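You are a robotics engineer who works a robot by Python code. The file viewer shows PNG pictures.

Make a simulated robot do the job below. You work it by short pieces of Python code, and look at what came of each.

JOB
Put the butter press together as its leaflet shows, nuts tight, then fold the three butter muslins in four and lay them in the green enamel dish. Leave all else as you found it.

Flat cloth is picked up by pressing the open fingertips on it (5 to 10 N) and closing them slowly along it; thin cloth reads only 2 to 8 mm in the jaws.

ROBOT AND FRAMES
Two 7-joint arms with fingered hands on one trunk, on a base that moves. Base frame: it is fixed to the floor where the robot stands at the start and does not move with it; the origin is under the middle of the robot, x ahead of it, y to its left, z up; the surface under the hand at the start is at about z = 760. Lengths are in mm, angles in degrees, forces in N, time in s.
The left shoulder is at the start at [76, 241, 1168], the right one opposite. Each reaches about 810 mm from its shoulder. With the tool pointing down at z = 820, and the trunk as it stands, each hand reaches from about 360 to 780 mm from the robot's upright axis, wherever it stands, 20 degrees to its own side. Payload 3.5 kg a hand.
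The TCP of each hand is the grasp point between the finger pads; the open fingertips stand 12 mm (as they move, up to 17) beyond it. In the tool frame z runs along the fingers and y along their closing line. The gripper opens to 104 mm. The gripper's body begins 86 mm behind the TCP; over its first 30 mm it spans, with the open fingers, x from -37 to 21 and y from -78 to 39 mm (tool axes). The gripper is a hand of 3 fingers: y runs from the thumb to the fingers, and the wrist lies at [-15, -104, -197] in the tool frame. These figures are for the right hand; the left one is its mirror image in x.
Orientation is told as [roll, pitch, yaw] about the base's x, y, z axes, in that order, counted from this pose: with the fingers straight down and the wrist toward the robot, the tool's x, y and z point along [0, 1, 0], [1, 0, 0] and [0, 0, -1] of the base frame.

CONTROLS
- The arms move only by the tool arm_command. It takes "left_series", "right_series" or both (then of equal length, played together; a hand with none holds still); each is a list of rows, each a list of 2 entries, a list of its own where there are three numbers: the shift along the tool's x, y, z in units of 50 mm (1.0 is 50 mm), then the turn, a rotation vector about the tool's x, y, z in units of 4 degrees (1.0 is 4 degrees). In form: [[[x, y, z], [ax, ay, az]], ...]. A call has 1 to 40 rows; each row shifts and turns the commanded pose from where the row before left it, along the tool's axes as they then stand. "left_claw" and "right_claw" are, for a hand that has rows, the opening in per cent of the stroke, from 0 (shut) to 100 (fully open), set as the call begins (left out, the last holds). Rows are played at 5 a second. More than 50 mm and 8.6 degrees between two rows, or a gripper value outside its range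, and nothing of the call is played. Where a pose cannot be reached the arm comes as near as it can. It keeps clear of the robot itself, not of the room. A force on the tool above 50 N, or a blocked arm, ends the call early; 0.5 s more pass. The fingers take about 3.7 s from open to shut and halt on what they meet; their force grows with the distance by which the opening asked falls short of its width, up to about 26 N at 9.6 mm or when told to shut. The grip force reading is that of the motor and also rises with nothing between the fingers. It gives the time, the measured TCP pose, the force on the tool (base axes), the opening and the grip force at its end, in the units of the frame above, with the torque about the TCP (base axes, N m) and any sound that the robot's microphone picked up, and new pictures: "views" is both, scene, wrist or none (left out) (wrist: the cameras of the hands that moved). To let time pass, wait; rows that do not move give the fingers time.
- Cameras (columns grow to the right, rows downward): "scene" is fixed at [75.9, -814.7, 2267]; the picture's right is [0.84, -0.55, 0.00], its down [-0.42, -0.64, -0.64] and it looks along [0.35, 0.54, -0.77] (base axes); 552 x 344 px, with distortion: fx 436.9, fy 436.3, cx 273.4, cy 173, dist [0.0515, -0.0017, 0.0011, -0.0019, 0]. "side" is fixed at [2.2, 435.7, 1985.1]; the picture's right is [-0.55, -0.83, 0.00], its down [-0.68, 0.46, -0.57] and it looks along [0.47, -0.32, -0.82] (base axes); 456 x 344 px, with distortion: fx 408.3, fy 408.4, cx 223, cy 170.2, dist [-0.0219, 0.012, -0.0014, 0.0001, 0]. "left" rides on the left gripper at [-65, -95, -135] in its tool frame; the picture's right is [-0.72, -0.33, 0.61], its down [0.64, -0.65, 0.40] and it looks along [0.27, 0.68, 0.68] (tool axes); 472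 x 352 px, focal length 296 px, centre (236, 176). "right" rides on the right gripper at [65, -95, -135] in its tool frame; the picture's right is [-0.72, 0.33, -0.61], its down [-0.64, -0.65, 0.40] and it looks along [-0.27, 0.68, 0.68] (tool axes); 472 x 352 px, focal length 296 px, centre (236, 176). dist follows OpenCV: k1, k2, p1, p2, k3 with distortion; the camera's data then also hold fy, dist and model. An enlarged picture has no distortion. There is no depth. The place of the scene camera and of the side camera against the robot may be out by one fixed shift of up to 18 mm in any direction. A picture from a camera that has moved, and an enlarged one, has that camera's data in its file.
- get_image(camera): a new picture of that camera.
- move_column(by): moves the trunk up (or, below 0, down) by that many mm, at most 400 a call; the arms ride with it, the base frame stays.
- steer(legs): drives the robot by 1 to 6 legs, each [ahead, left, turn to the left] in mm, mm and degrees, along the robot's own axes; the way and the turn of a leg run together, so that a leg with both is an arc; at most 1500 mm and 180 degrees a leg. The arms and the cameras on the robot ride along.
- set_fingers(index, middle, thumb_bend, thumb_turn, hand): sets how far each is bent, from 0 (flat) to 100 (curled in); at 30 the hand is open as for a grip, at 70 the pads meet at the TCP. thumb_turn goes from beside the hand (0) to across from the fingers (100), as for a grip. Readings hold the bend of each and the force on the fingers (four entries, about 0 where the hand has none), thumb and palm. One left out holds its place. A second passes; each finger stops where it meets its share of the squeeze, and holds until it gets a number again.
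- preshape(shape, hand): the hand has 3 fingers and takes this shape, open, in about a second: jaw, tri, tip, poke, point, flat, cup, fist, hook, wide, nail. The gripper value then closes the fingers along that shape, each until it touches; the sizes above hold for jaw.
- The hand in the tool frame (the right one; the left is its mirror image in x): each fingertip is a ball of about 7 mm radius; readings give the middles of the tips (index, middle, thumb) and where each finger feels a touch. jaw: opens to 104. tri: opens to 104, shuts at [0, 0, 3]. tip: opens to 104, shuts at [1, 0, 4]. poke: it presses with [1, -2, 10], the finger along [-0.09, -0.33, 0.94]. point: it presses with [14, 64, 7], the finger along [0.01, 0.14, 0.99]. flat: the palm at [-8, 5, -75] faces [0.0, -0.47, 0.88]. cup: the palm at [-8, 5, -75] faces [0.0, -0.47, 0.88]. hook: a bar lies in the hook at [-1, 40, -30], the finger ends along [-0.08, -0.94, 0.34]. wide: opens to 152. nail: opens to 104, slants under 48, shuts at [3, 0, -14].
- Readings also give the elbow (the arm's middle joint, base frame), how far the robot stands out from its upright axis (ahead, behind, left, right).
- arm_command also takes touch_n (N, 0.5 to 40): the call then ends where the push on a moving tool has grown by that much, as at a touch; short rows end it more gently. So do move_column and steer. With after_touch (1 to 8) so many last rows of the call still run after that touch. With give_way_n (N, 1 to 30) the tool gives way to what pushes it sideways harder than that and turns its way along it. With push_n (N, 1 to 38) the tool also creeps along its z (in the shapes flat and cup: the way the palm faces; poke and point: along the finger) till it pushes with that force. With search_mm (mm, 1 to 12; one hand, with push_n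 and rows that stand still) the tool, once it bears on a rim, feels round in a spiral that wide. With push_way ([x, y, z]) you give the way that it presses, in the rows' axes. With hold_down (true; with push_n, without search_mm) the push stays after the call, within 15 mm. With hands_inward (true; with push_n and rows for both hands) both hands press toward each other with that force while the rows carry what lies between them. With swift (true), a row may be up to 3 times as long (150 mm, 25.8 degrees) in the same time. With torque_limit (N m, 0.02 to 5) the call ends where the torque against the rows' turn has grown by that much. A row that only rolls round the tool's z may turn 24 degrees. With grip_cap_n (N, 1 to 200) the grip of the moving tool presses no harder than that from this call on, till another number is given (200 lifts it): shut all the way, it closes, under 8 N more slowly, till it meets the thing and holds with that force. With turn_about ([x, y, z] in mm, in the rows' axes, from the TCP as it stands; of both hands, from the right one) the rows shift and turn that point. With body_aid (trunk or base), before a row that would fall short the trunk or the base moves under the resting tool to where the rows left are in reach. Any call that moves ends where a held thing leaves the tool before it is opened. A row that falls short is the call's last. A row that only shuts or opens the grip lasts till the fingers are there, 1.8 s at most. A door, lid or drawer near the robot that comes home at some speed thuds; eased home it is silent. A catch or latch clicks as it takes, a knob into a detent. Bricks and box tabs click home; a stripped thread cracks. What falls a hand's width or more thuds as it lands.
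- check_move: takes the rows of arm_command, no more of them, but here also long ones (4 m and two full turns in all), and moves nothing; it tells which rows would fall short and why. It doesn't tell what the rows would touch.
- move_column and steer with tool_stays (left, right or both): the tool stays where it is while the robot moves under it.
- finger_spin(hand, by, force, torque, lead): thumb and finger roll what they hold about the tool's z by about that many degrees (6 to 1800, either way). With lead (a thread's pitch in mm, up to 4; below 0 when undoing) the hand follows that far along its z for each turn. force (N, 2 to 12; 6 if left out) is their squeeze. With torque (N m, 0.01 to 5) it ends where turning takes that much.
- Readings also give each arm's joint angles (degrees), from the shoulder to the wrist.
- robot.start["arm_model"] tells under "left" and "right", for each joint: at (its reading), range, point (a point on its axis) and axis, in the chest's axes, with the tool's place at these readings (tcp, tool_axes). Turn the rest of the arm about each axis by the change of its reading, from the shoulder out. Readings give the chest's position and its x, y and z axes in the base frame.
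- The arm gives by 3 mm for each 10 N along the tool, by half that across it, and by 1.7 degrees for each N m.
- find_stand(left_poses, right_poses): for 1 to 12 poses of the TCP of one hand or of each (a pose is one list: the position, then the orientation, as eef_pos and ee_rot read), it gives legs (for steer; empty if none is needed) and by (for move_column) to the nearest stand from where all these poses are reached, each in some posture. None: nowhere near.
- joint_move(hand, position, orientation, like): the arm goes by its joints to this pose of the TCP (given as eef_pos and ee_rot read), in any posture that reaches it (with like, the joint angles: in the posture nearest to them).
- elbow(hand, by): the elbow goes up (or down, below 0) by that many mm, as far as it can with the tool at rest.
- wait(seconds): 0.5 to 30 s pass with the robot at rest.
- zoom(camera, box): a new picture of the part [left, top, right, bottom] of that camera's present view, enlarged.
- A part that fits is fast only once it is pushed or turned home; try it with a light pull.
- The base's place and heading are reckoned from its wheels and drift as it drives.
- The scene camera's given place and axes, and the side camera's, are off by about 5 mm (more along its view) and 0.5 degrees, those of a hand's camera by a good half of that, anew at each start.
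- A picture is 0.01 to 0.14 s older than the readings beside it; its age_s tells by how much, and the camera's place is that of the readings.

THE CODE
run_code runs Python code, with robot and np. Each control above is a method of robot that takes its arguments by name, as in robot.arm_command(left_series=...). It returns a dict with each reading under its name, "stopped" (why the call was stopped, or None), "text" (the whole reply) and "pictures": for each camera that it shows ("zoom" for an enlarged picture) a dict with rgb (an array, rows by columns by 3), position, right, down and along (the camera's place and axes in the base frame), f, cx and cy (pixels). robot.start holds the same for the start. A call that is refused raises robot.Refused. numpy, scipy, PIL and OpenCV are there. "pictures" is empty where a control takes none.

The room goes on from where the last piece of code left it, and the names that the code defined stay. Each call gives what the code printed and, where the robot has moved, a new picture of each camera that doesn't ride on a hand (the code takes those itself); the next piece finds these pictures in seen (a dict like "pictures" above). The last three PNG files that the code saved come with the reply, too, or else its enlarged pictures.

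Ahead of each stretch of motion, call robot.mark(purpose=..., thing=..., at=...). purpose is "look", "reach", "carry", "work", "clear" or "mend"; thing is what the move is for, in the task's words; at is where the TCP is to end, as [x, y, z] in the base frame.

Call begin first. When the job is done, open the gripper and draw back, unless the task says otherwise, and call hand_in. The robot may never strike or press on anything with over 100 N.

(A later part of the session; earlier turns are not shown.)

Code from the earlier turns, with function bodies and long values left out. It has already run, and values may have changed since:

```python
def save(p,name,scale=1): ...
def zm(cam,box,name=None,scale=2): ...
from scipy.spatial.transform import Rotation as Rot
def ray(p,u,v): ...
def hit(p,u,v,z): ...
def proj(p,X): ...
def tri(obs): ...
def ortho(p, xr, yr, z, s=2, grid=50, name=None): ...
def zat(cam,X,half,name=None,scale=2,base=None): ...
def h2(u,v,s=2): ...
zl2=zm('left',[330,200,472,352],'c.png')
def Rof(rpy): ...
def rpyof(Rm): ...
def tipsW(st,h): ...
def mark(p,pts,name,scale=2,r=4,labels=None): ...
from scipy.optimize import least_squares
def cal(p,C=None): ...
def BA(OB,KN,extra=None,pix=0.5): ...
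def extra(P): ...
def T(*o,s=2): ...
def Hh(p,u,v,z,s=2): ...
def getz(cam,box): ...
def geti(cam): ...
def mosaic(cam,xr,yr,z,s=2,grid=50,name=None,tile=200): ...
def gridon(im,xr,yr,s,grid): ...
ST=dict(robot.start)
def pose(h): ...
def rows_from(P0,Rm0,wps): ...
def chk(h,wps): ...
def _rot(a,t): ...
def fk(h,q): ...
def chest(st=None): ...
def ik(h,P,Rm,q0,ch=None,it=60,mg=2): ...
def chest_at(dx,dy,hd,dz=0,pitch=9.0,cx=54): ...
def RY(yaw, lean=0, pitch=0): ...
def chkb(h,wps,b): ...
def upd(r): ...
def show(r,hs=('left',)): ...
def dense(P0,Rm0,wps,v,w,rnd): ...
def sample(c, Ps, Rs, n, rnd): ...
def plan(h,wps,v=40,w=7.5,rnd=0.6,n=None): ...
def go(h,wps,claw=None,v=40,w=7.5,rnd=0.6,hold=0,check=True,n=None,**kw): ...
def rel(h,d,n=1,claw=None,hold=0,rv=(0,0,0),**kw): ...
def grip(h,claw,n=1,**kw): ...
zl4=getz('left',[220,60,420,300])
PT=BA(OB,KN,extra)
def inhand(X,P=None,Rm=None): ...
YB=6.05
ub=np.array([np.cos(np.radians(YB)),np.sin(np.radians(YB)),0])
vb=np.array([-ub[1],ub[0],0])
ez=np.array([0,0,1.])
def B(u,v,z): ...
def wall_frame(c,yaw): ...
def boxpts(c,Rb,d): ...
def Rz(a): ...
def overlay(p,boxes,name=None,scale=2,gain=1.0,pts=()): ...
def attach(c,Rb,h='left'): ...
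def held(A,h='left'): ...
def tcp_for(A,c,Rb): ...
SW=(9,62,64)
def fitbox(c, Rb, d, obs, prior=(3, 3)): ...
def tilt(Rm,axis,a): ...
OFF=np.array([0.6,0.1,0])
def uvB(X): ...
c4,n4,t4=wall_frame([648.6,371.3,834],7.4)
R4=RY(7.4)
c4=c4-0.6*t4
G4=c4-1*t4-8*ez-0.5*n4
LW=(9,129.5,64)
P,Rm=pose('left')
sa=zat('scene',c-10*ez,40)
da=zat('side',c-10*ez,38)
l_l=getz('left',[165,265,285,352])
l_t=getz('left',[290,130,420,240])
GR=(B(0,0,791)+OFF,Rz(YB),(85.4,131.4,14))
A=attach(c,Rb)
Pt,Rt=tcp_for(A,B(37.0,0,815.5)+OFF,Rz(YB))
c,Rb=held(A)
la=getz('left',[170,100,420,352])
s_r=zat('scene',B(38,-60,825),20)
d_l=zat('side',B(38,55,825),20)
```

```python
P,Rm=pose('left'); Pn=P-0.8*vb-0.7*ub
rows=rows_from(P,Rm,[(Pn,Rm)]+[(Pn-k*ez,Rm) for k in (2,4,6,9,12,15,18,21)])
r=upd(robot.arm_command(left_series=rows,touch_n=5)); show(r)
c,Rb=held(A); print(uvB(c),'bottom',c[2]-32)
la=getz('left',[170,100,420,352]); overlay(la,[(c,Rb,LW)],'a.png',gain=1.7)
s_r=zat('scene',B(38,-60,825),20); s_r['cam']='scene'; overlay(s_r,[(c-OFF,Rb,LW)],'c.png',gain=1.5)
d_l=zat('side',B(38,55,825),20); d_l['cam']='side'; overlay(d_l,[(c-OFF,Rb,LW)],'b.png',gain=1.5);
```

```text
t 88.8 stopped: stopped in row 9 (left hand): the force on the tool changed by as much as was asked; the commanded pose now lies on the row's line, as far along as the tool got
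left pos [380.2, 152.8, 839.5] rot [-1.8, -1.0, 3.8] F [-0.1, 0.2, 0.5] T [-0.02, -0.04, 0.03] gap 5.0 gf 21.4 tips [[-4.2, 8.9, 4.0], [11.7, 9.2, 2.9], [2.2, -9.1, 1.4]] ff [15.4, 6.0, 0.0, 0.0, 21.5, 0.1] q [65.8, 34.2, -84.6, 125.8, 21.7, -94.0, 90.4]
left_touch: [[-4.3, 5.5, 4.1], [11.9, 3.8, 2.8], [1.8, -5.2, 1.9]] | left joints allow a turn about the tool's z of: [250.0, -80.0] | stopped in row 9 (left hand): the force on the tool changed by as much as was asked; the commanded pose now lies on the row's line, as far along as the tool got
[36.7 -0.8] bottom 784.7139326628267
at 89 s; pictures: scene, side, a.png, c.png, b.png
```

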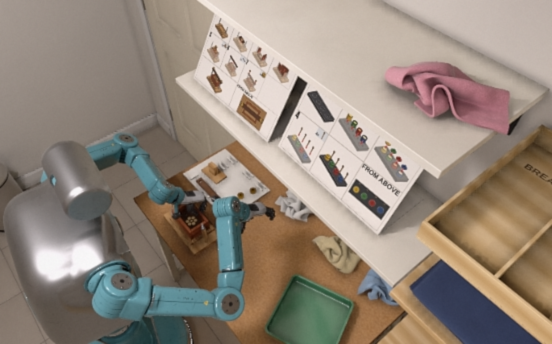

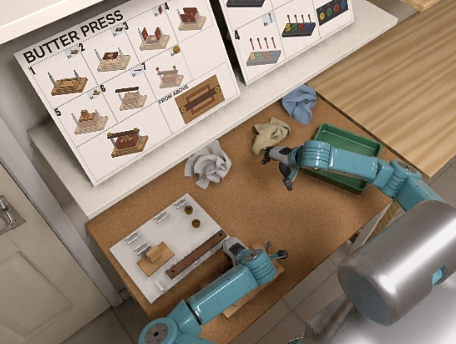

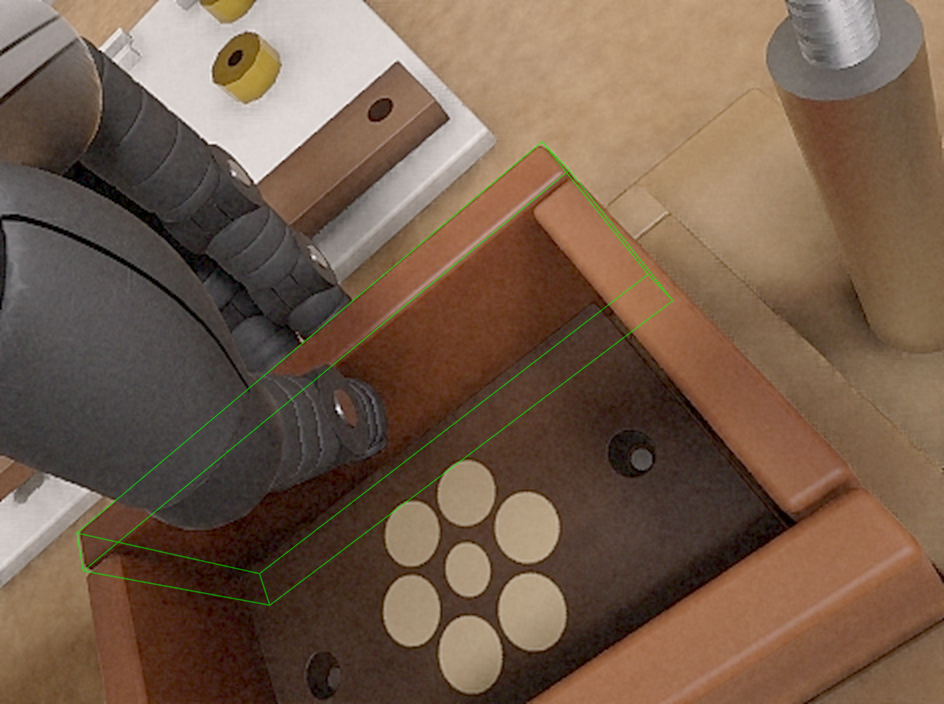

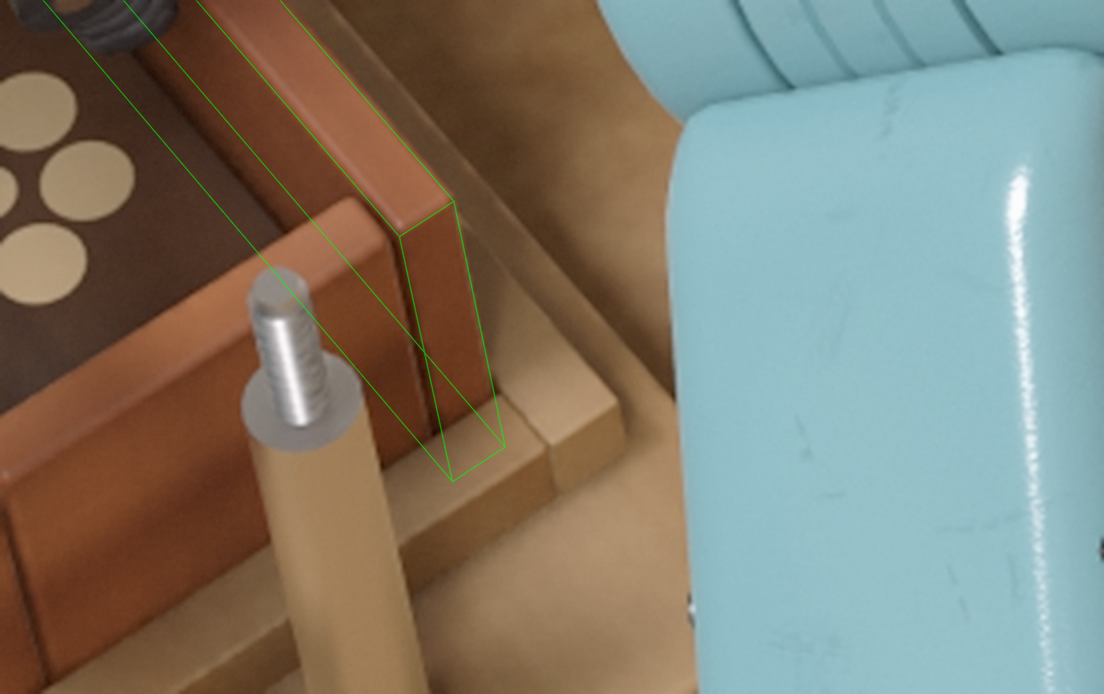

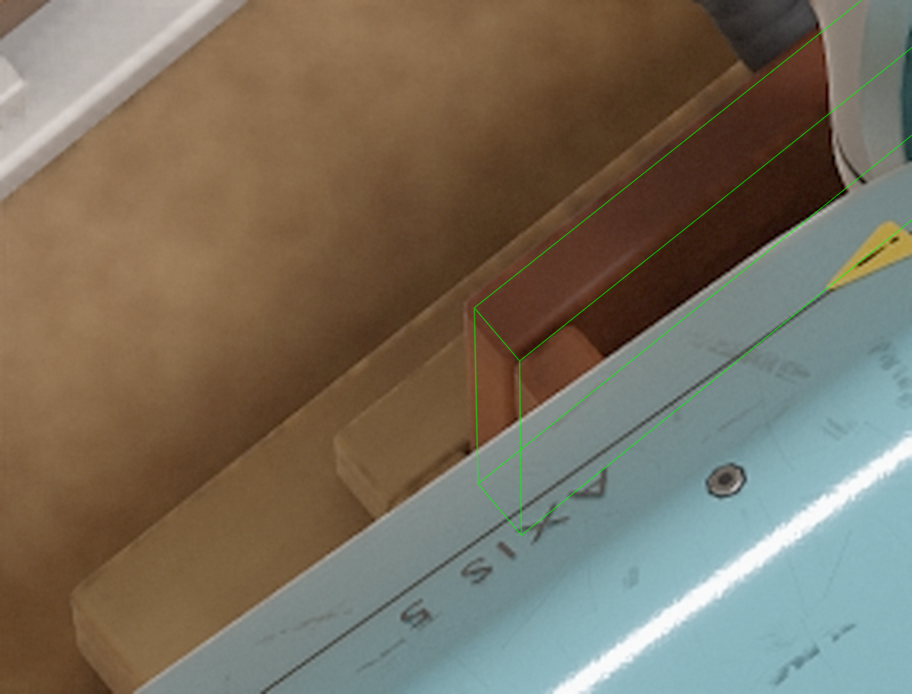

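```python
P,Rm=pose('left')
robot.mark(purpose='clear',thing='second long wall of the butter press',at=(P+30*ez).tolist())
r=grip('left',20)
r=go('left',[(P+32*ez+2*ub,Rm)],v=20,rnd=.3)
c5,n5,t5=wall_frame([542.4,343.8,832],10.7); G5=c5-1*t5-10*ez; R5=RY(10.7)
robot.mark(purpose='reach',thing='plunger of the butter press',at=G5.tolist())
r=go('left',[(B(120,25,878),RY(6)),([530,330,878],R5),(G5+32*ez,R5)],claw=36,v=[35,45,25])
PH=(21,40,52);PP=(59,104,10)
lb=getz('left',[170,130,440,352]); overlay(lb,[(c5-26*ez,Rz(10.7),PH),(c5-57*ez,Rz(10.7),PP)],'a.png')
bx=[(B(0,-60,815.5),Rz(YB-90),SW),(B(0,60,815.5),Rz(YB-90),SW),(B(-36.9,0,815.5),Rz(YB),LW),(B(36.9,0,815.5),Rz(YB),LW)]
da=zat('side',B(0,0,820),36); da['cam']='side'; overlay(da,bx,'c.png',gain=1.3)
sa=zat('scene',B(0,0,820),46); sa['cam']='scene'; overlay(sa,bx,'b.png',gain=1.3)
```

```text
t 90.3 stopped: None
left pos [380.1, 152.9, 839.5] rot [-1.7, -1.0, 3.8] F [0.0, -0.4, -0.6] T [0.04, -0.03, 0.03] gap 20.9 gf 0.1 tips [[-5.7, 16.9, 4.4], [11.8, 17.0, 5.0], [-0.4, -18.4, 2.4]] ff [0.0, 0.0, 0.0, 0.1, 0.0, 0.1] q [65.8, 34.2, -84.6, 125.9, 21.8, -93.9, 90.4]
left_mean force: [-0.04, -0.09, -0.32] | right_mean force: [-0.56, -0.66, -0.11] | left joints allow a turn about the tool's z of: [250.0, -80.0]
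t 91.4 stopped: None
left pos [382.1, 153.4, 871.6] rot [-1.7, -1.0, 3.8] F [0.5, -1.2, -0.3] T [0.18, 0.03, 0.05] gap 21.4 gf 0.1 tips [[-5.7, 16.9, 4.4], [10.5, 18.5, 4.7], [0.3, -18.9, 2.5]] ff [0.1, 0.0, 0.0, 0.0, 0.0, 0.0] q [68.4, 34.1, -81.0, 128.4, 26.4, -97.7, 89.1]
left joints allow a turn about the tool's z of: [250.0, -80.0]
t 93.7 stopped: None
left pos [542.8, 343.6, 852.3] rot [-0.5, 0.2, 10.8] F [-0.1, -0.4, 0.3] T [0.07, 0.0, 0.04] gap 36.2 gf 0.0 tips [[-5.9, 25.1, 4.0], [10.9, 25.9, 3.5], [-0.3, -26.0, 3.2]] ff [0.0, 0.1, 0.0, 0.0, 0.0, 0.1] q [72.1, 49.2, -74.2, 93.9, 40.7, -65.6, 61.9]
left joints allow a turn about the tool's z of: [100.0, -110.0]
at 94 s; pictures: scene, side, a.png, c.png, b.png
```

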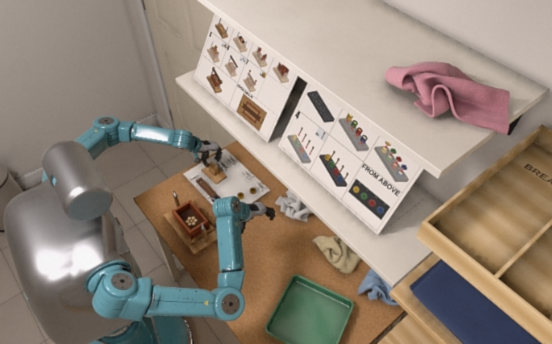

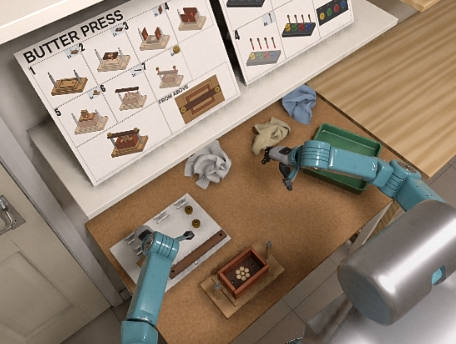

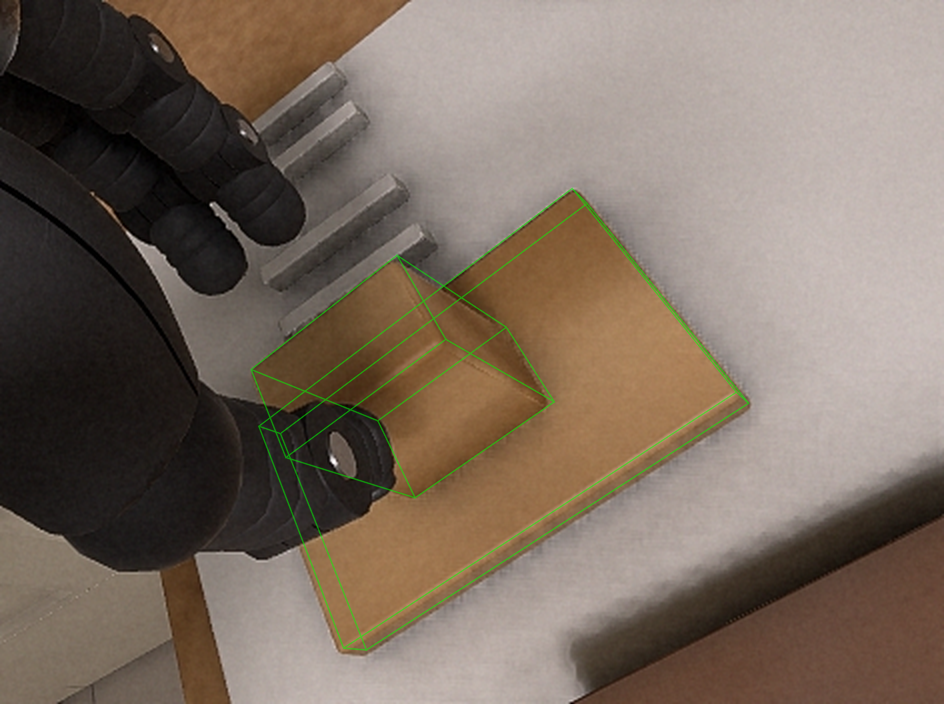

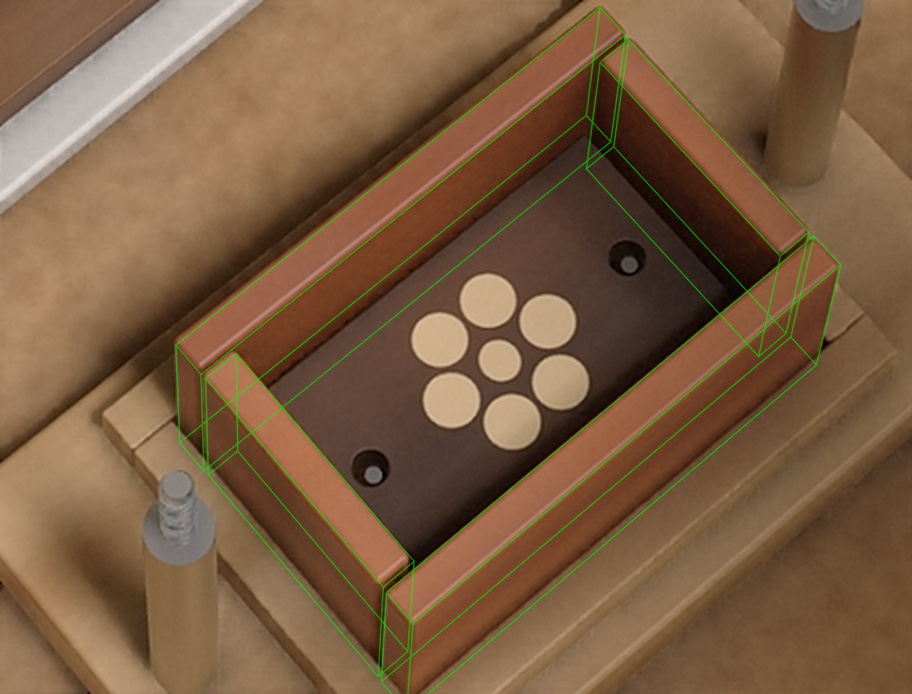

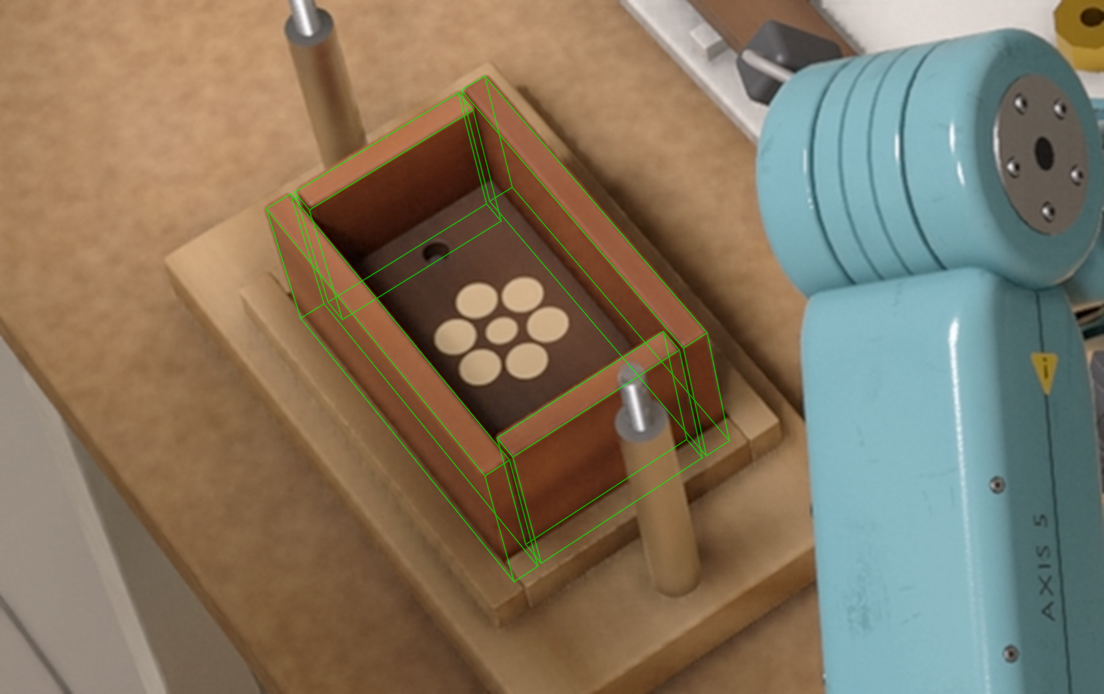

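```python
c5=c5+0.4*t5-0.3*n5; G5=c5-2*t5-7*ez
r=go('left',[(G5,R5)],v=12,rnd=.4)
r=grip('left',0,n=2,grip_cap_n=14)
A=attach(c5-57*ez,Rz(10.7)); PP=(59,105,10)
Pt,Rt=tcp_for(A,B(0,0,815)+OFF,Rz(YB))
robot.mark(purpose='carry',thing='plunger of the butter press',at=Pt.tolist())
P,Rm=pose('left')
r=go('left',[(P+[0,0,15],Rm),(P+[-10,-30,70],Rm),(Pt+120*ub+15*vb+54*ez,Rt),(Pt+50*ub+52*ez,Rt),(Pt+46*ez,Rt)],v=[15,35,45,35,20],rnd=.5)
c,Rb=held(A); print(uvB(c),c,ST['left_elbow'])
def plg(c,Rb,off=0): return [(c-off,Rb,PP),(c-off+31*Rb[:,2],Rb,PH)]
la=getz('left',[170,100,440,352]); overlay(la,plg(c,Rb),'a.png',gain=1.6)
sa=zat('scene',c,40); sa['cam']='scene'; overlay(sa,plg(c,Rb,OFF),'b.png',gain=1.5)
da=zat('side',c,38); da['cam']='side'; overlay(da,plg(c,Rb,OFF),'c.png',gain=1.5)
```

```text
t 94.8 stopped: None
left pos [541.9, 341.8, 824.9] rot [0.3, 0.2, 10.8] F [0.1, -0.5, 0.0] T [0.1, 0.0, 0.03] gap 36.2 gf 0.1 tips [[-5.9, 25.1, 4.0], [10.9, 25.9, 3.5], [-0.3, -26.0, 3.2]] ff [0.1, 0.0, 0.1, 0.0, 0.0, 0.1] q [69.4, 47.5, -75.0, 91.7, 37.5, -63.6, 63.0]
left joints allow a turn about the tool's z of: [100.0, -100.0]
t 96.4 stopped: None
left pos [542.0, 341.8, 825.1] rot [0.3, 0.2, 10.8] F [-0.1, -0.7, 0.0] T [0.11, -0.02, 0.05] gap 15.3 gf 14.0 tips [[-4.7, 13.0, 4.2], [10.7, 14.6, 4.4], [-1.0, -19.5, 3.1]] ff [9.6, 4.1, 0.1, 0.0, 13.8, 0.1] q [69.4, 47.6, -75.0, 91.7, 37.5, -63.6, 63.0]
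left_mean force: [0.02, -0.38, 0.2] | left_touch: [[-5.2, 7.8, 3.9], [11.2, 8.9, 3.8], [-0.2, -13.6, 3.1]] | right_mean force: [-0.32, -0.4, 0.01] | left joints allow a turn about the tool's z of: [100.0, -100.0]
t 99.5 stopped: None
left pos [341.0, 151.3, 910.2] rot [0.1, 0.1, 5.8] F [0.5, -0.3, -1.2] T [0.05, 0.05, -0.01] gap 14.6 gf 13.9 tips [[-5.9, 12.8, 5.0], [10.7, 14.6, 4.4], [0.6, -17.1, 3.0]] ff [9.2, 4.5, 0.0, 0.0, 13.6, 0.0] q [77.9, 31.1, -85.0, 136.8, 36.4, -108.7, 100.2]
left_touch: [[-5.8, 7.9, 4.8], [10.6, 9.2, 3.8], [0.9, -13.6, 3.0]] | left joints allow a turn about the tool's z of: [270.0, -60.0]
[-0.8  0.8] [341.3 153.5 860.1] [274.0, 430.0, 1073.0]
at 99 s; pictures: scene, side, a.png, b.png, c.png
```

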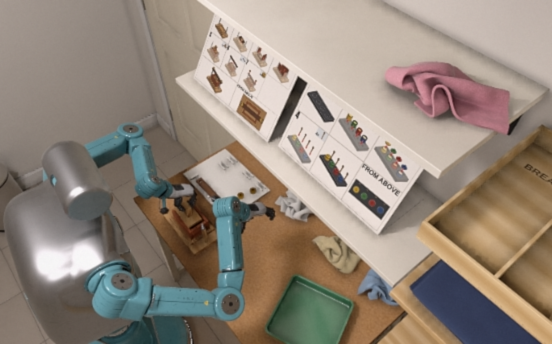

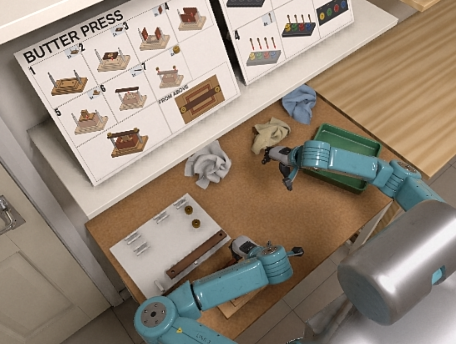

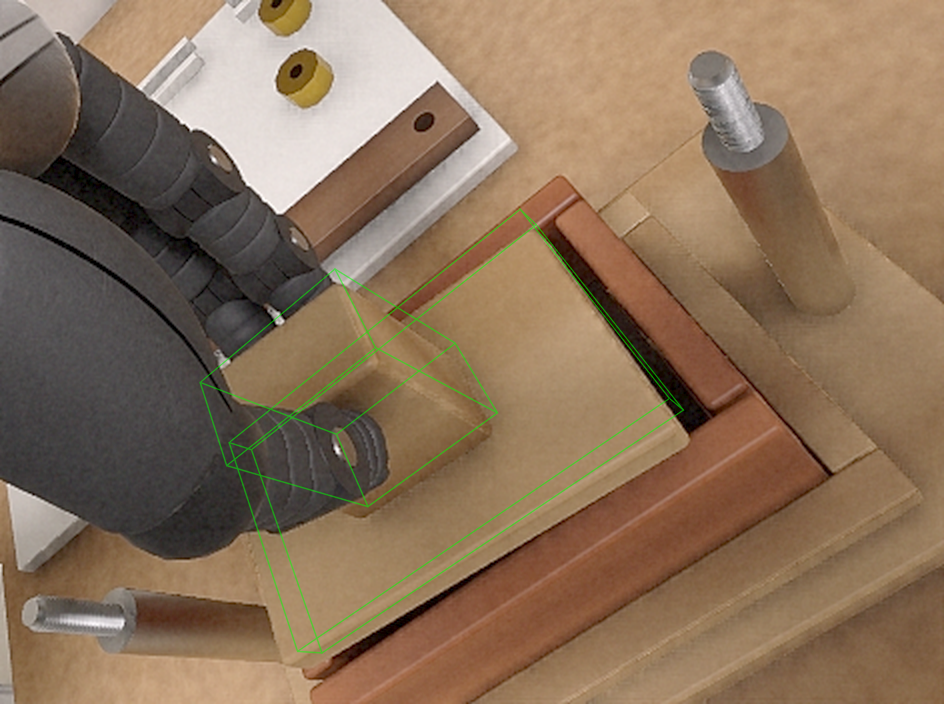

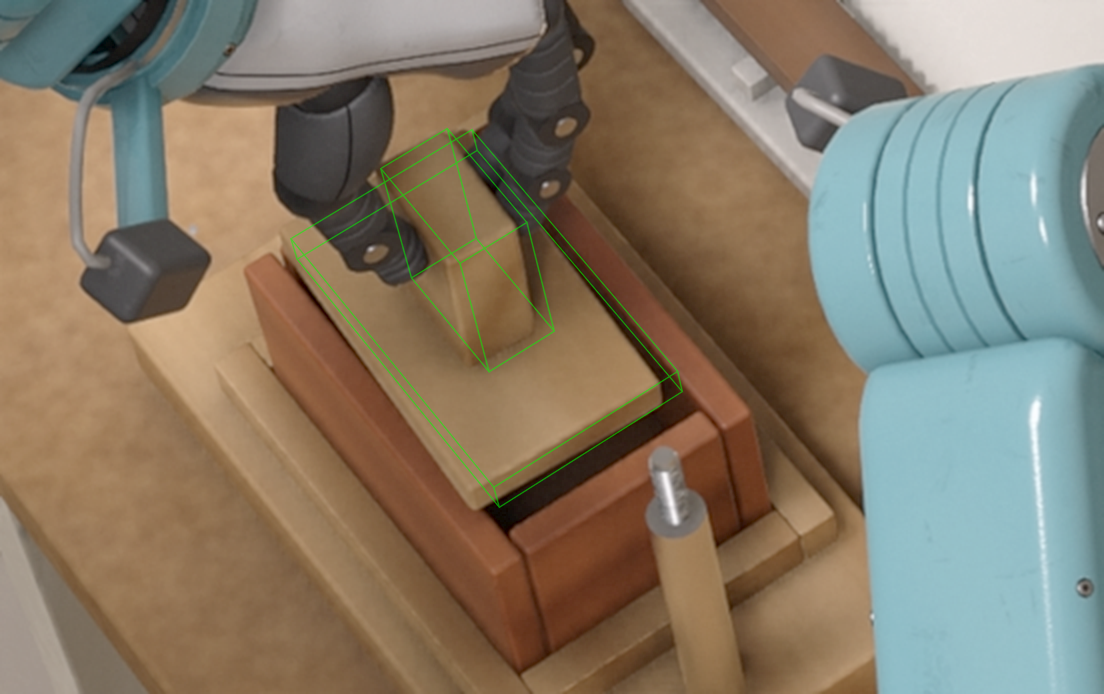

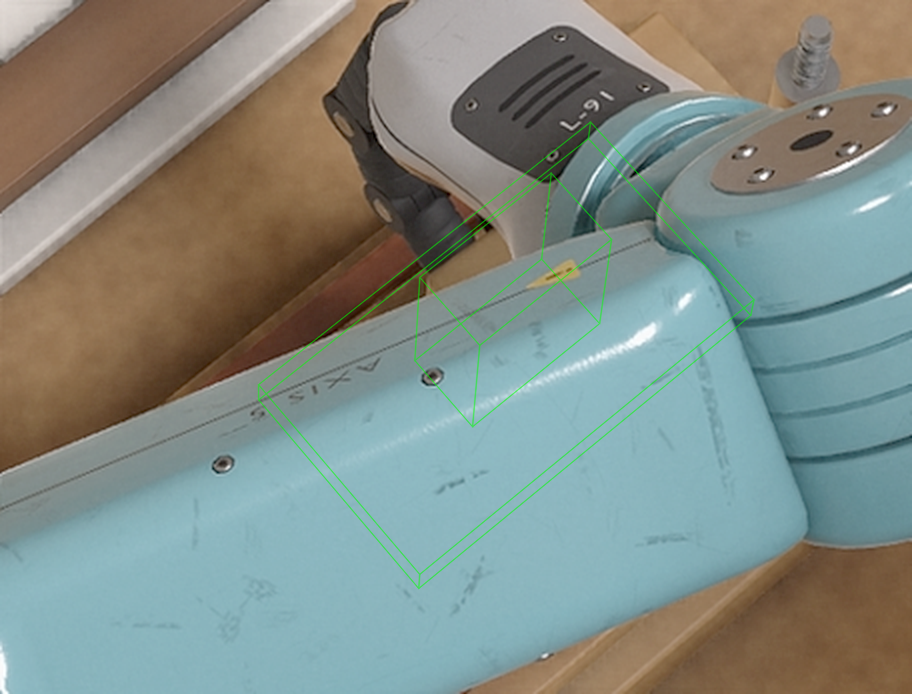

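```python
def fitpts(c,Rb,obs,prior=(6,8)):
    def res(x):
        cc=c+x[:3]; RR=Rot.from_rotvec(np.radians(x[3:])).as_matrix()@Rb; r=[]
        for p,loc,u,v in obs:
            X=cc+RR@np.array(loc,float)-(OFF if p['cam'] in('scene','side') else 0)
            q=cal(p); r+=list((proj(q,X)-h2(u,v))*np.linalg.norm(X-q['position'])/q['f']/(0.5 if p['cam'] in('left','right') else 0.8))
        return np.array(r+list(x[:3]/prior[0])+list(x[3:]/prior[1]))
    s=least_squares(res,np.zeros(6),loss='soft_l1'); print('fit',np.round(s.x,2).tolist(),'rms',np.round(np.sqrt(np.mean(s.fun**2)),2))
    return c+s.x[:3],Rot.from_rotvec(np.radians(s.x[3:])).as_matrix()@Rb
a_,b_=29.2,52.2
c,Rb=fitpts(c,Rb,[(la,(a_,-b_,4.7),533,228),(la,(-a_,-b_,4.7),676,422),(la,(-a_,-b_,-4.7),690,445),(la,(-a_,b_,4.7),283,662),(la,(10,-19.5,56.5),340,280),(la,(-10,-19.5,56.5),376,358),(la,(-10.3,-19.7,5),492,432),(la,(-10.3,19.7,5),362,518),
 (sa,(-a_,b_,4.7),281,233),(sa,(-a_,-b_,4.7),472,492),(sa,(a_,-b_,4.7),660,387),(sa,(a_,-b_,-4.7),663,403),(sa,(-10,-19.5,56.5),452,258),(sa,(10,-19.5,56.5),519,226),(sa,(10,19.5,56.5),447,133),(sa,(-10.3,-19.7,5),472,367)])
print(uvB(c),c,Rot.from_matrix(Rz(-YB)@Rb).as_rotvec(degrees=True))
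overlay(la,plg(c,Rb),'a.png',gain=1.6);overlay(sa,plg(c,Rb,OFF),'b.png',gain=1.5);
```

```text
fit [-4.09, 0.95, 1.24, 1.32, 2.54, -2.02] rms 1.03
[-4.7  2.2] [337.3 154.4 861.3] [ 1.4  2.3 -2.4]
at 99 s; pictures: a.png, b.png
```

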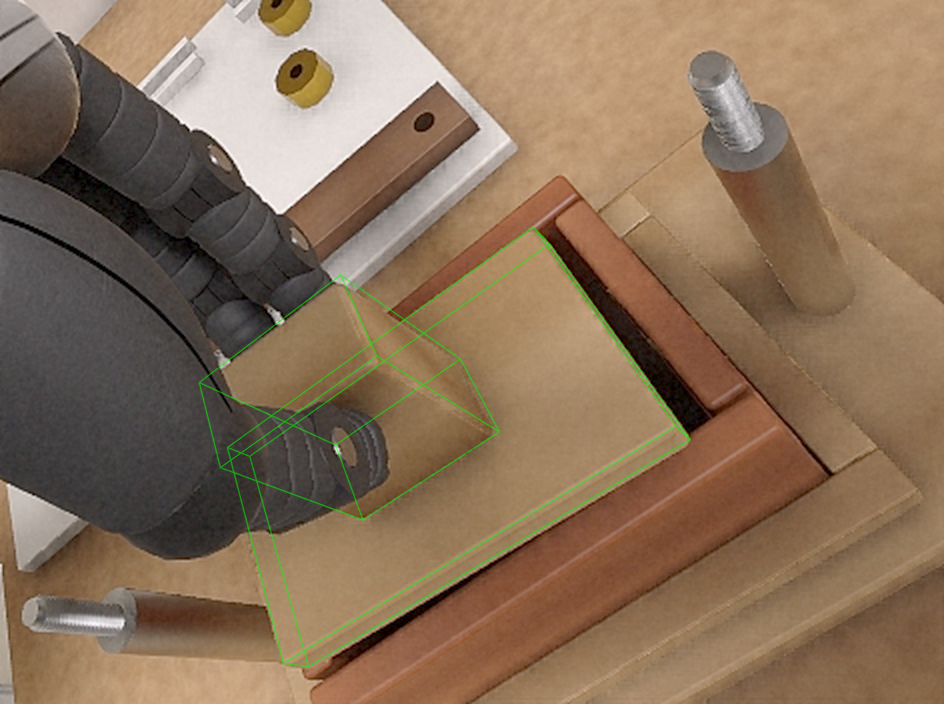

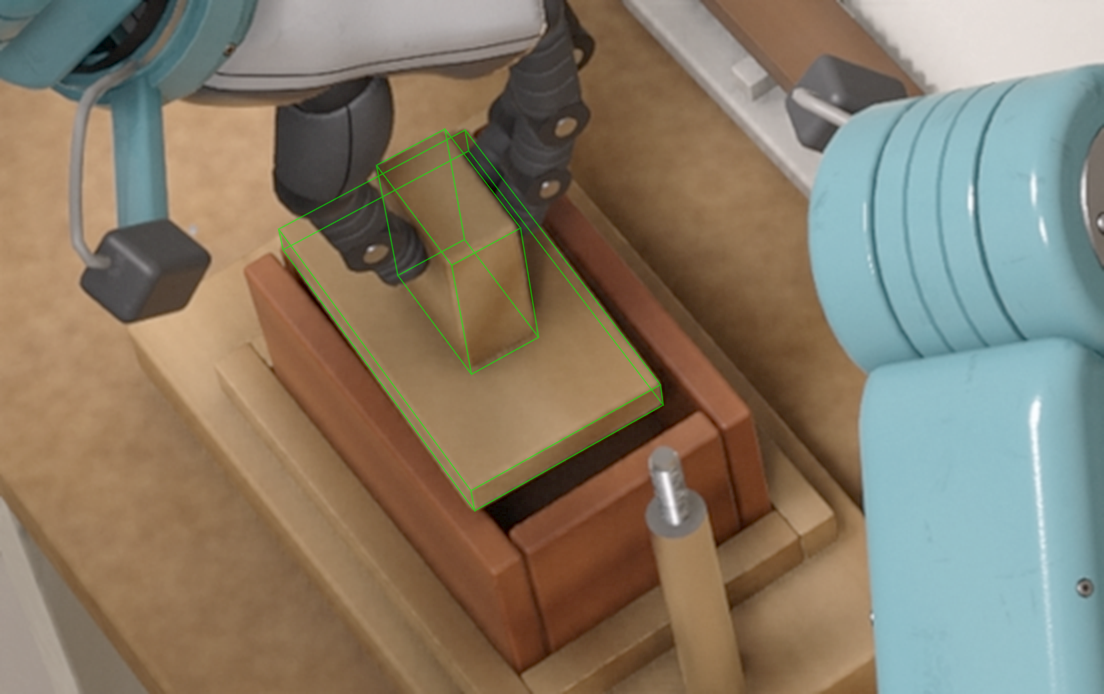

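```python
A=attach(c,Rb)
Pt,Rt=tcp_for(A,B(0,0,815)+OFF,Rz(YB)); print(Pt,rpyof(Rt))
r=go('left',[(Pt+44*ez,Rt),(Pt+43*ez,Rt),(Pt-4*ez,Rt)],v=[3,1,4.5],w=1.5,rnd=0,touch_n=4)
c,Rb=held(A); print(uvB(c),'bottom',c[2]-5)
la=getz('left',[170,100,440,352]); overlay(la,plg(c,Rb),'a.png',gain=1.6)
sa=zat('scene',c+20*ez,40); sa['cam']='scene'; overlay(sa,plg(c,Rb,OFF),'b.png',gain=1.5);
```

```text
[344.  150.7 864. ] [-1.3 -2.2  8.2]
t 102.9 stopped: stopped in row 14 (left hand): the force on the tool changed by as much as was asked; the commanded pose now lies on the row's line, as far along as the tool got
left pos [344.0, 149.9, 865.8] rot [-1.0, -2.1, 8.2] F [-0.2, -0.2, -0.1] T [0.05, -0.03, 0.0] gap 13.9 gf 13.8 tips [[-5.9, 12.8, 5.0], [10.7, 14.6, 4.4], [0.6, -17.1, 3.0]] ff [9.6, 4.5, 0.1, 0.1, 13.9, 0.0] q [75.6, 31.0, -94.0, 133.8, 26.7, -104.2, 105.6]
left_touch: [[-5.6, 9.3, 4.4], [12.2, 8.9, 4.2], [0.9, -12.7, 3.1]] | left joints allow a turn about the tool's z of: [80.0, -60.0] | stopped in row 14 (left hand): the force on the tool changed by as much as was asked; the commanded pose now lies on the row's line, as far along as the tool got
[-0.1 -0.5] bottom 811.7762962243581
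at 103 s; pictures: scene, side, a.png, b.png
```

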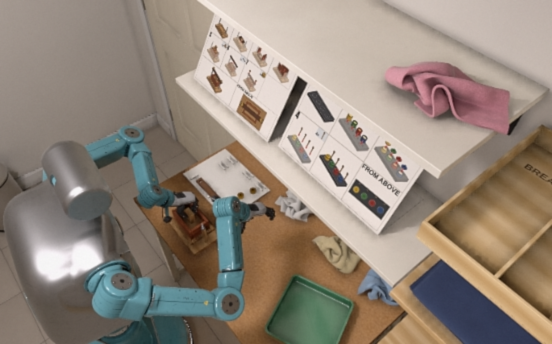

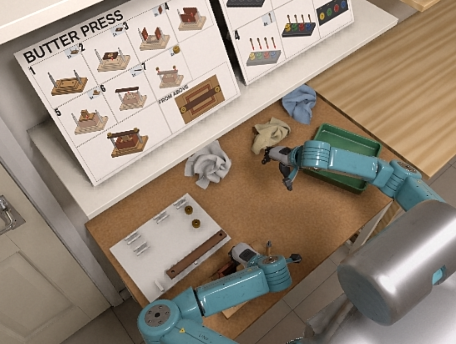

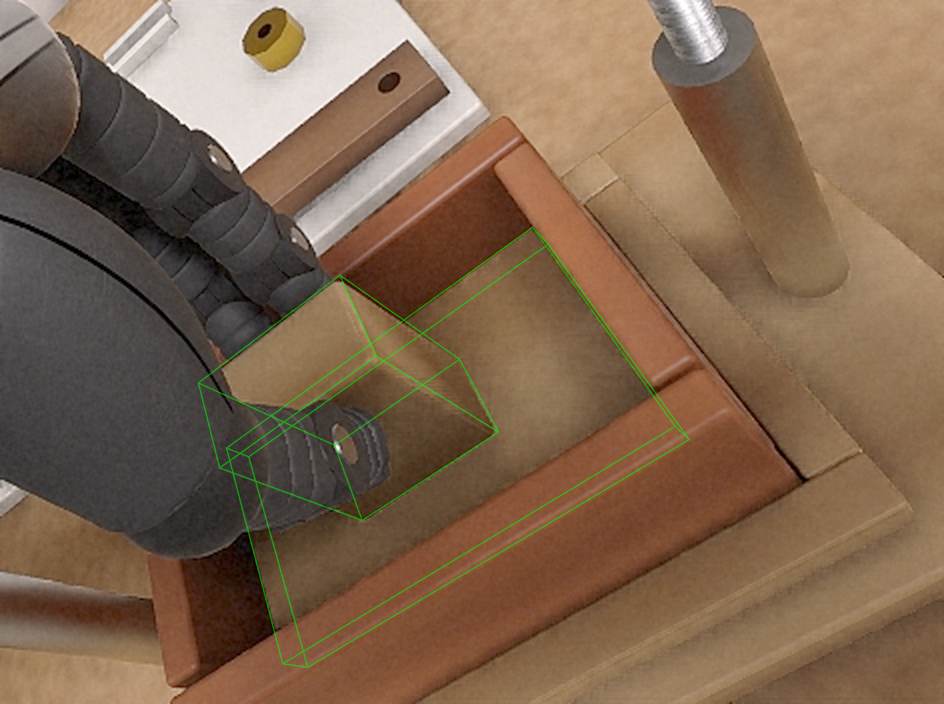

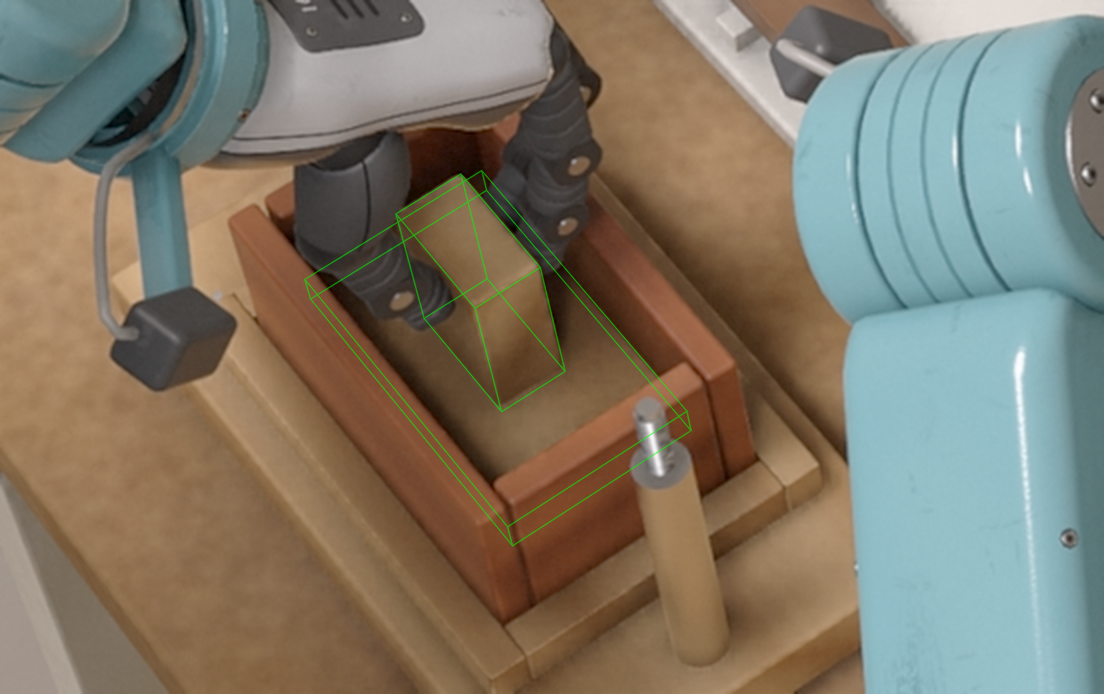

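```python
P,Rm=pose('left')
robot.mark(purpose='clear',thing='plunger of the butter press',at=(P+28*ez).tolist())
r=grip('left',32)
r=go('left',[(P+28*ez,Rm)],v=20,rnd=.3)
hb=(PT['bh_l']+PT['bh_r'])/2+OFF; tb=PT['bh_l']-PT['bh_r']; print(np.linalg.norm(tb)); tb/=np.linalg.norm(tb); nb=np.cross(tb,ez); nb/=np.linalg.norm(nb); Rbar=np.stack([nb,tb,np.cross(nb,tb)],1)
R6=Rbar@RY(0); G6=hb-2*tb-0.5*ez
robot.mark(purpose='reach',thing='crossbar of the butter press',at=G6.tolist())
r=go('left',[(B(90,10,892),RY(7)),(G6+70*ez,R6),(G6+28*ez,R6)],claw=45,v=[35,35,22])
BAR=(31,222,12)
lb=getz('left',[170,60,472,352]); overlay(lb,[(hb-6*Rbar[:,2],Rbar,BAR)],'a.png',pts=[PT['bh_l']+OFF,PT['bh_r']+OFF])
sa=zat('scene',hb,46); sa['cam']='scene'; overlay(sa,[(hb-OFF-6*Rbar[:,2],Rbar,BAR)],'b.png',gain=1.3)
da=zat('side',B(0,0,840),44); da['cam']='side'; overlay(da,plg(B(0,0,815),Rz(YB)),'c.png',gain=1.3)
print('prop',Hh(zl4,716,405,778),Hh(zl4,704,425,778),Hh(zl2,297,185,778),Hh(zl2,315,208,778),Hh(zl2,286,231,778))
```

```text
t 104.1 stopped: None
left pos [344.1, 149.8, 865.9] rot [-1.1, -2.1, 8.1] F [-0.2, -0.4, 0.0] T [0.08, -0.04, 0.01] gap 33.1 gf 0.0 tips [[-6.1, 23.8, 4.1], [10.7, 23.7, 3.3], [0.3, -25.4, 2.8]] ff [0.0, 0.0, 0.0, 0.0, 0.0, 0.0] q [75.6, 31.0, -94.0, 133.8, 26.7, -104.2, 105.7]
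left_mean force: [-0.22, -0.29, 0.2] | right_mean force: [0.16, -0.15, -0.02] | left joints allow a turn about the tool's z of: [80.0, -60.0]
t 105.0 stopped: None
left pos [343.5, 150.3, 893.5] rot [-1.1, -2.2, 8.1] F [-0.8, -0.4, -0.6] T [0.06, -0.17, 0.0] gap 33.5 gf 0.1 tips [[-6.1, 23.8, 4.1], [10.7, 23.7, 3.3], [0.3, -25.4, 2.8]] ff [0.0, 0.1, 0.0, 0.0, 0.0, 0.0] q [77.6, 30.9, -90.1, 136.2, 31.1, -107.3, 104.9]
left joints allow a turn about the tool's z of: [270.0, -60.0]
193.6805007161417
t 107.3 stopped: None
left pos [482.2, 225.3, 817.9] rot [4.0, -0.2, 8.6] F [0.1, -0.5, 0.6] T [0.07, 0.03, 0.05] gap 46.1 gf 0.0 tips [[-6.2, 29.2, 4.4], [10.6, 30.8, 4.0], [-0.1, -30.7, 3.5]] ff [0.1, 0.0, 0.0, 0.1, 0.0, 0.0] q [77.0, 36.8, -91.6, 104.2, 31.1, -78.3, 84.0]
left joints allow a turn about the tool's z of: [150.0, -130.0]
prop [493.6 243.3 778. ] [497.9 245.7 778. ] [465.  241.2 778. ] [457.9 240.8 778. ] [457.4 249.6 778. ]
at 107 s; pictures: scene, side, a.png, b.png, c.png
```

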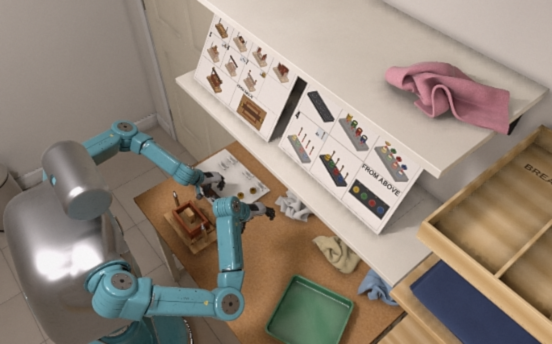

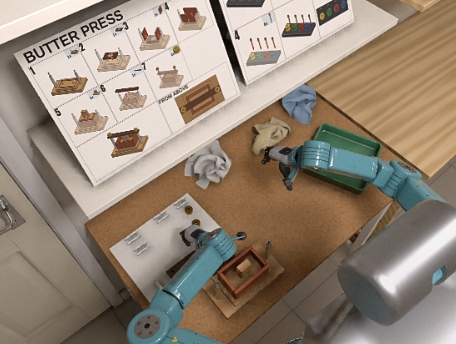

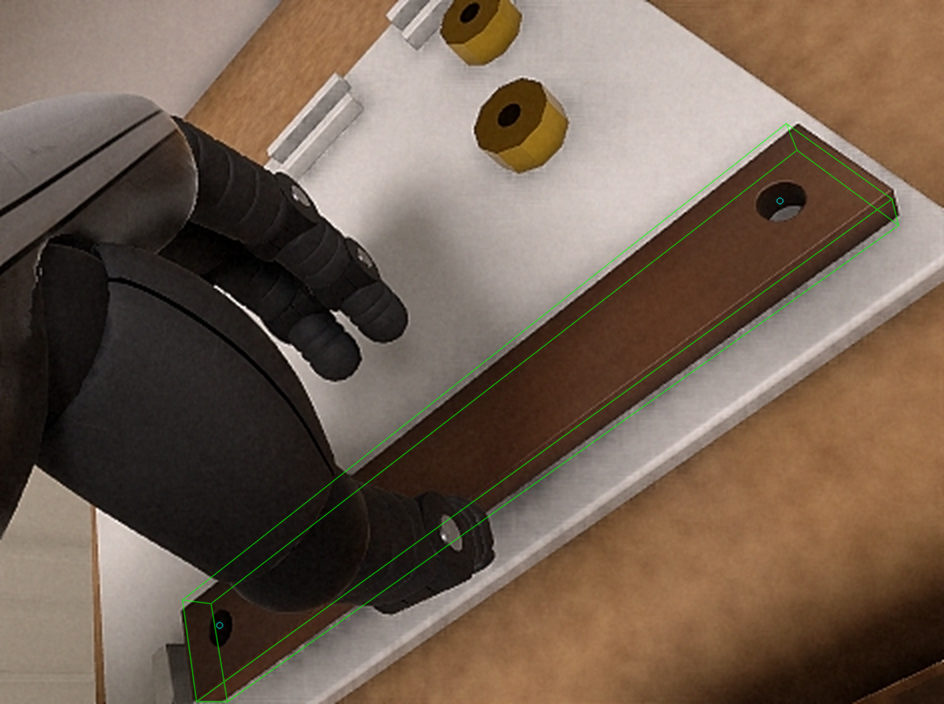

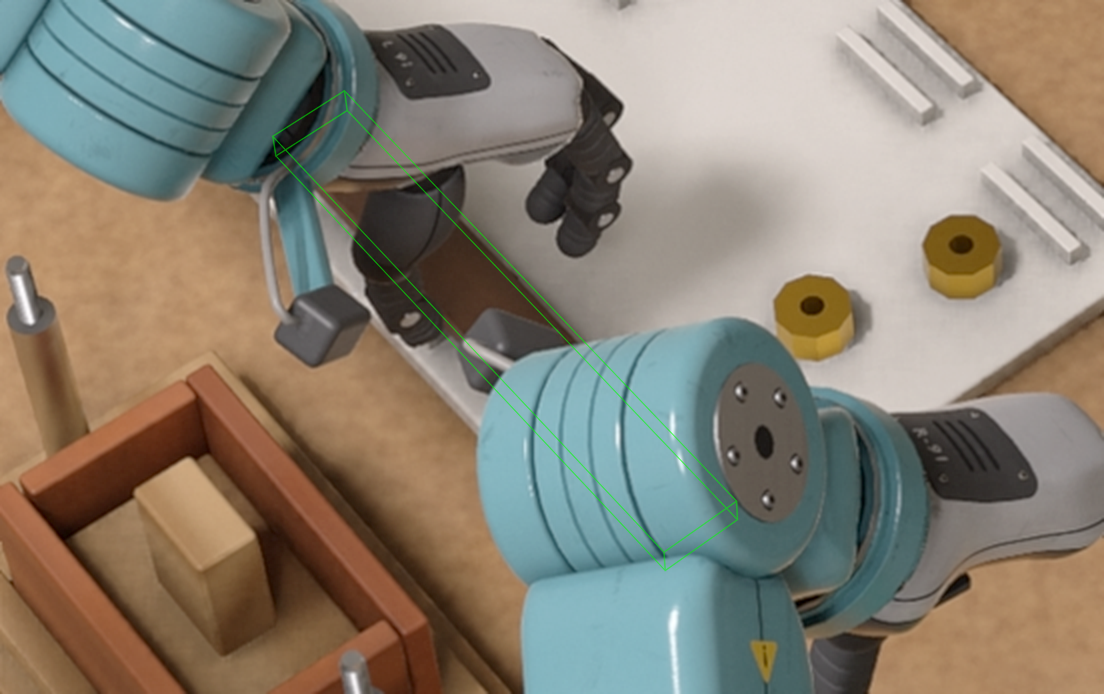

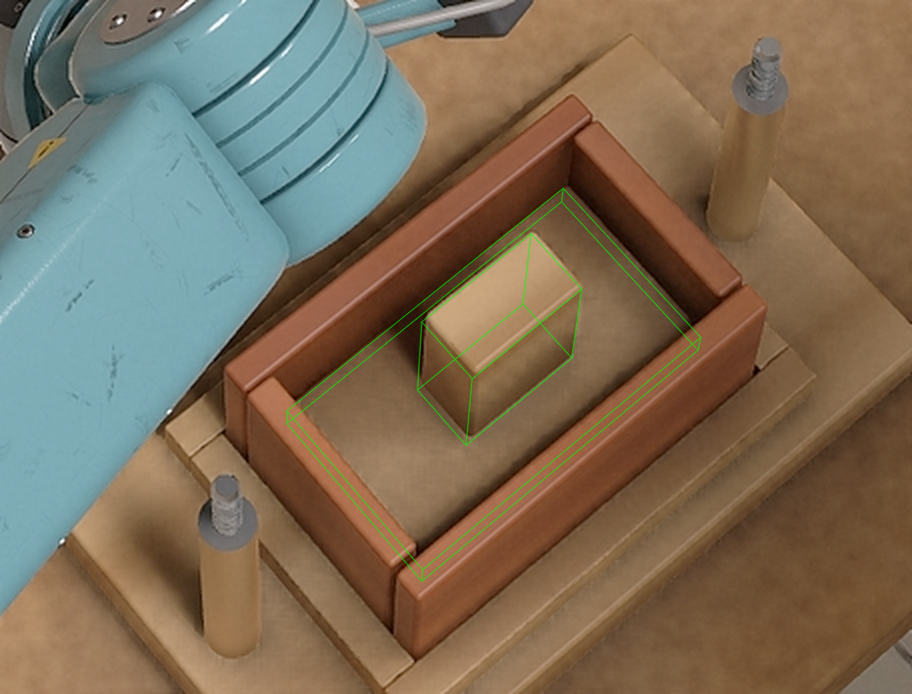

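```python
G6=hb-3*tb-1.5*ez+0.5*nb; BAR=(28,223,12)
r=go('left',[(G6,R6)],v=11,rnd=.4)
r=grip('left',0,n=2,grip_cap_n=18)
A=attach(hb,Rbar)   # bar frame: top face centre
studs=[np.array([332.1,249.2,904.5]),np.array([352.6,56.6,904.5])]
sm=(studs[0]+studs[1])/2; YS=np.degrees(np.arctan2(studs[1][0]-studs[0][0],studs[0][1]-studs[1][1])); print(sm,YS)
Pt,Rt=tcp_for(A,[sm[0],sm[1],889.5],Rz(YS))
robot.mark(purpose='carry',thing='crossbar of the butter press',at=Pt.tolist())
P,Rm=pose('left')
r=go('left',[(P+[0,0,18],Rm),(P+[-15,-20,115],Rt),(Pt+70*ub+12*vb+46*ez,Rt),(Pt+38*ez,Rt)],v=[15,38,35,22],rnd=.5)
c,Rb=held(A); print(uvB(c),c,ST['left_elbow'])
def barv(p,name,gain=1.4):
    off=OFF if p['cam'] in('scene','side') else 0
    overlay(p,[(c-off-6*Rb[:,2],Rb,BAR)],name,gain=gain,pts=[c-off+s*96.85*Rb[:,1] for s in(-1,1)]+[s-off for s in studs])
la=getz('left',[130,40,472,352]); barv(la,'a.png')
sa=zat('scene',c,46); sa['cam']='scene'; barv(sa,'b.png')
da=zat('side',c,48); da['cam']='side'; barv(da,'c.png')
```

```text
t 108.6 stopped: None
left pos [483.3, 223.3, 788.6] rot [4.0, -0.2, 8.6] F [0.5, -0.4, 0.4] T [0.04, 0.09, 0.02] gap 46.1 gf 0.0 tips [[-6.2, 29.2, 4.4], [10.6, 30.8, 4.0], [-0.1, -30.7, 3.5]] ff [0.0, 0.0, 0.0, 0.0, 0.0, 0.0] q [73.8, 35.2, -92.4, 100.5, 27.9, -75.5, 84.8]
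left joints allow a turn about the tool's z of: [60.0, -120.0]
t 110.2 stopped: None
left pos [483.4, 223.6, 788.7] rot [4.0, -0.2, 8.6] F [0.3, -0.1, 0.3] T [0.01, 0.06, 0.0] gap 22.9 gf 18.3 tips [[-6.1, 16.6, 3.9], [10.2, 18.3, 3.9], [-0.7, -20.1, 2.2]] ff [11.1, 5.5, 0.0, 0.0, 16.7, 0.1] q [73.8, 35.2, -92.4, 100.5, 27.9, -75.4, 84.9]
left_mean force: [0.55, -0.27, 0.51] | left_touch: [[-4.9, 12.7, 3.8], [10.9, 12.5, 4.6], [0.0, -14.4, 3.1]] | right_mean force: [0.13, -0.1, -0.01] | left joints allow a turn about the tool's z of: [60.0, -120.0]
[342.4 152.9 904.5] 6.075585716712988
t 113.0 stopped: None
left pos [343.7, 150.4, 926.9] rot [0.0, 0.1, 6.0] F [0.1, -0.4, -0.6] T [0.05, 0.01, 0.02] gap 22.1 gf 17.7 tips [[-4.9, 17.5, 3.6], [10.2, 18.3, 3.9], [-0.7, -20.1, 2.2]] ff [11.4, 5.5, 0.1, 0.0, 16.8, 0.1] q [87.0, 31.1, -89.8, 136.8, 43.1, -105.3, 105.3]
left_touch: [[-5.0, 12.9, 4.4], [10.6, 12.8, 4.1], [-0.2, -15.7, 3.1]] | left joints allow a turn about the tool's z of: [270.0, -60.0]
[0.2 0.6] [342.3 153.3 928.6] [285.0, 430.0, 1114.0]
at 113 s; pictures: scene, side, a.png, b.png, c.png
```

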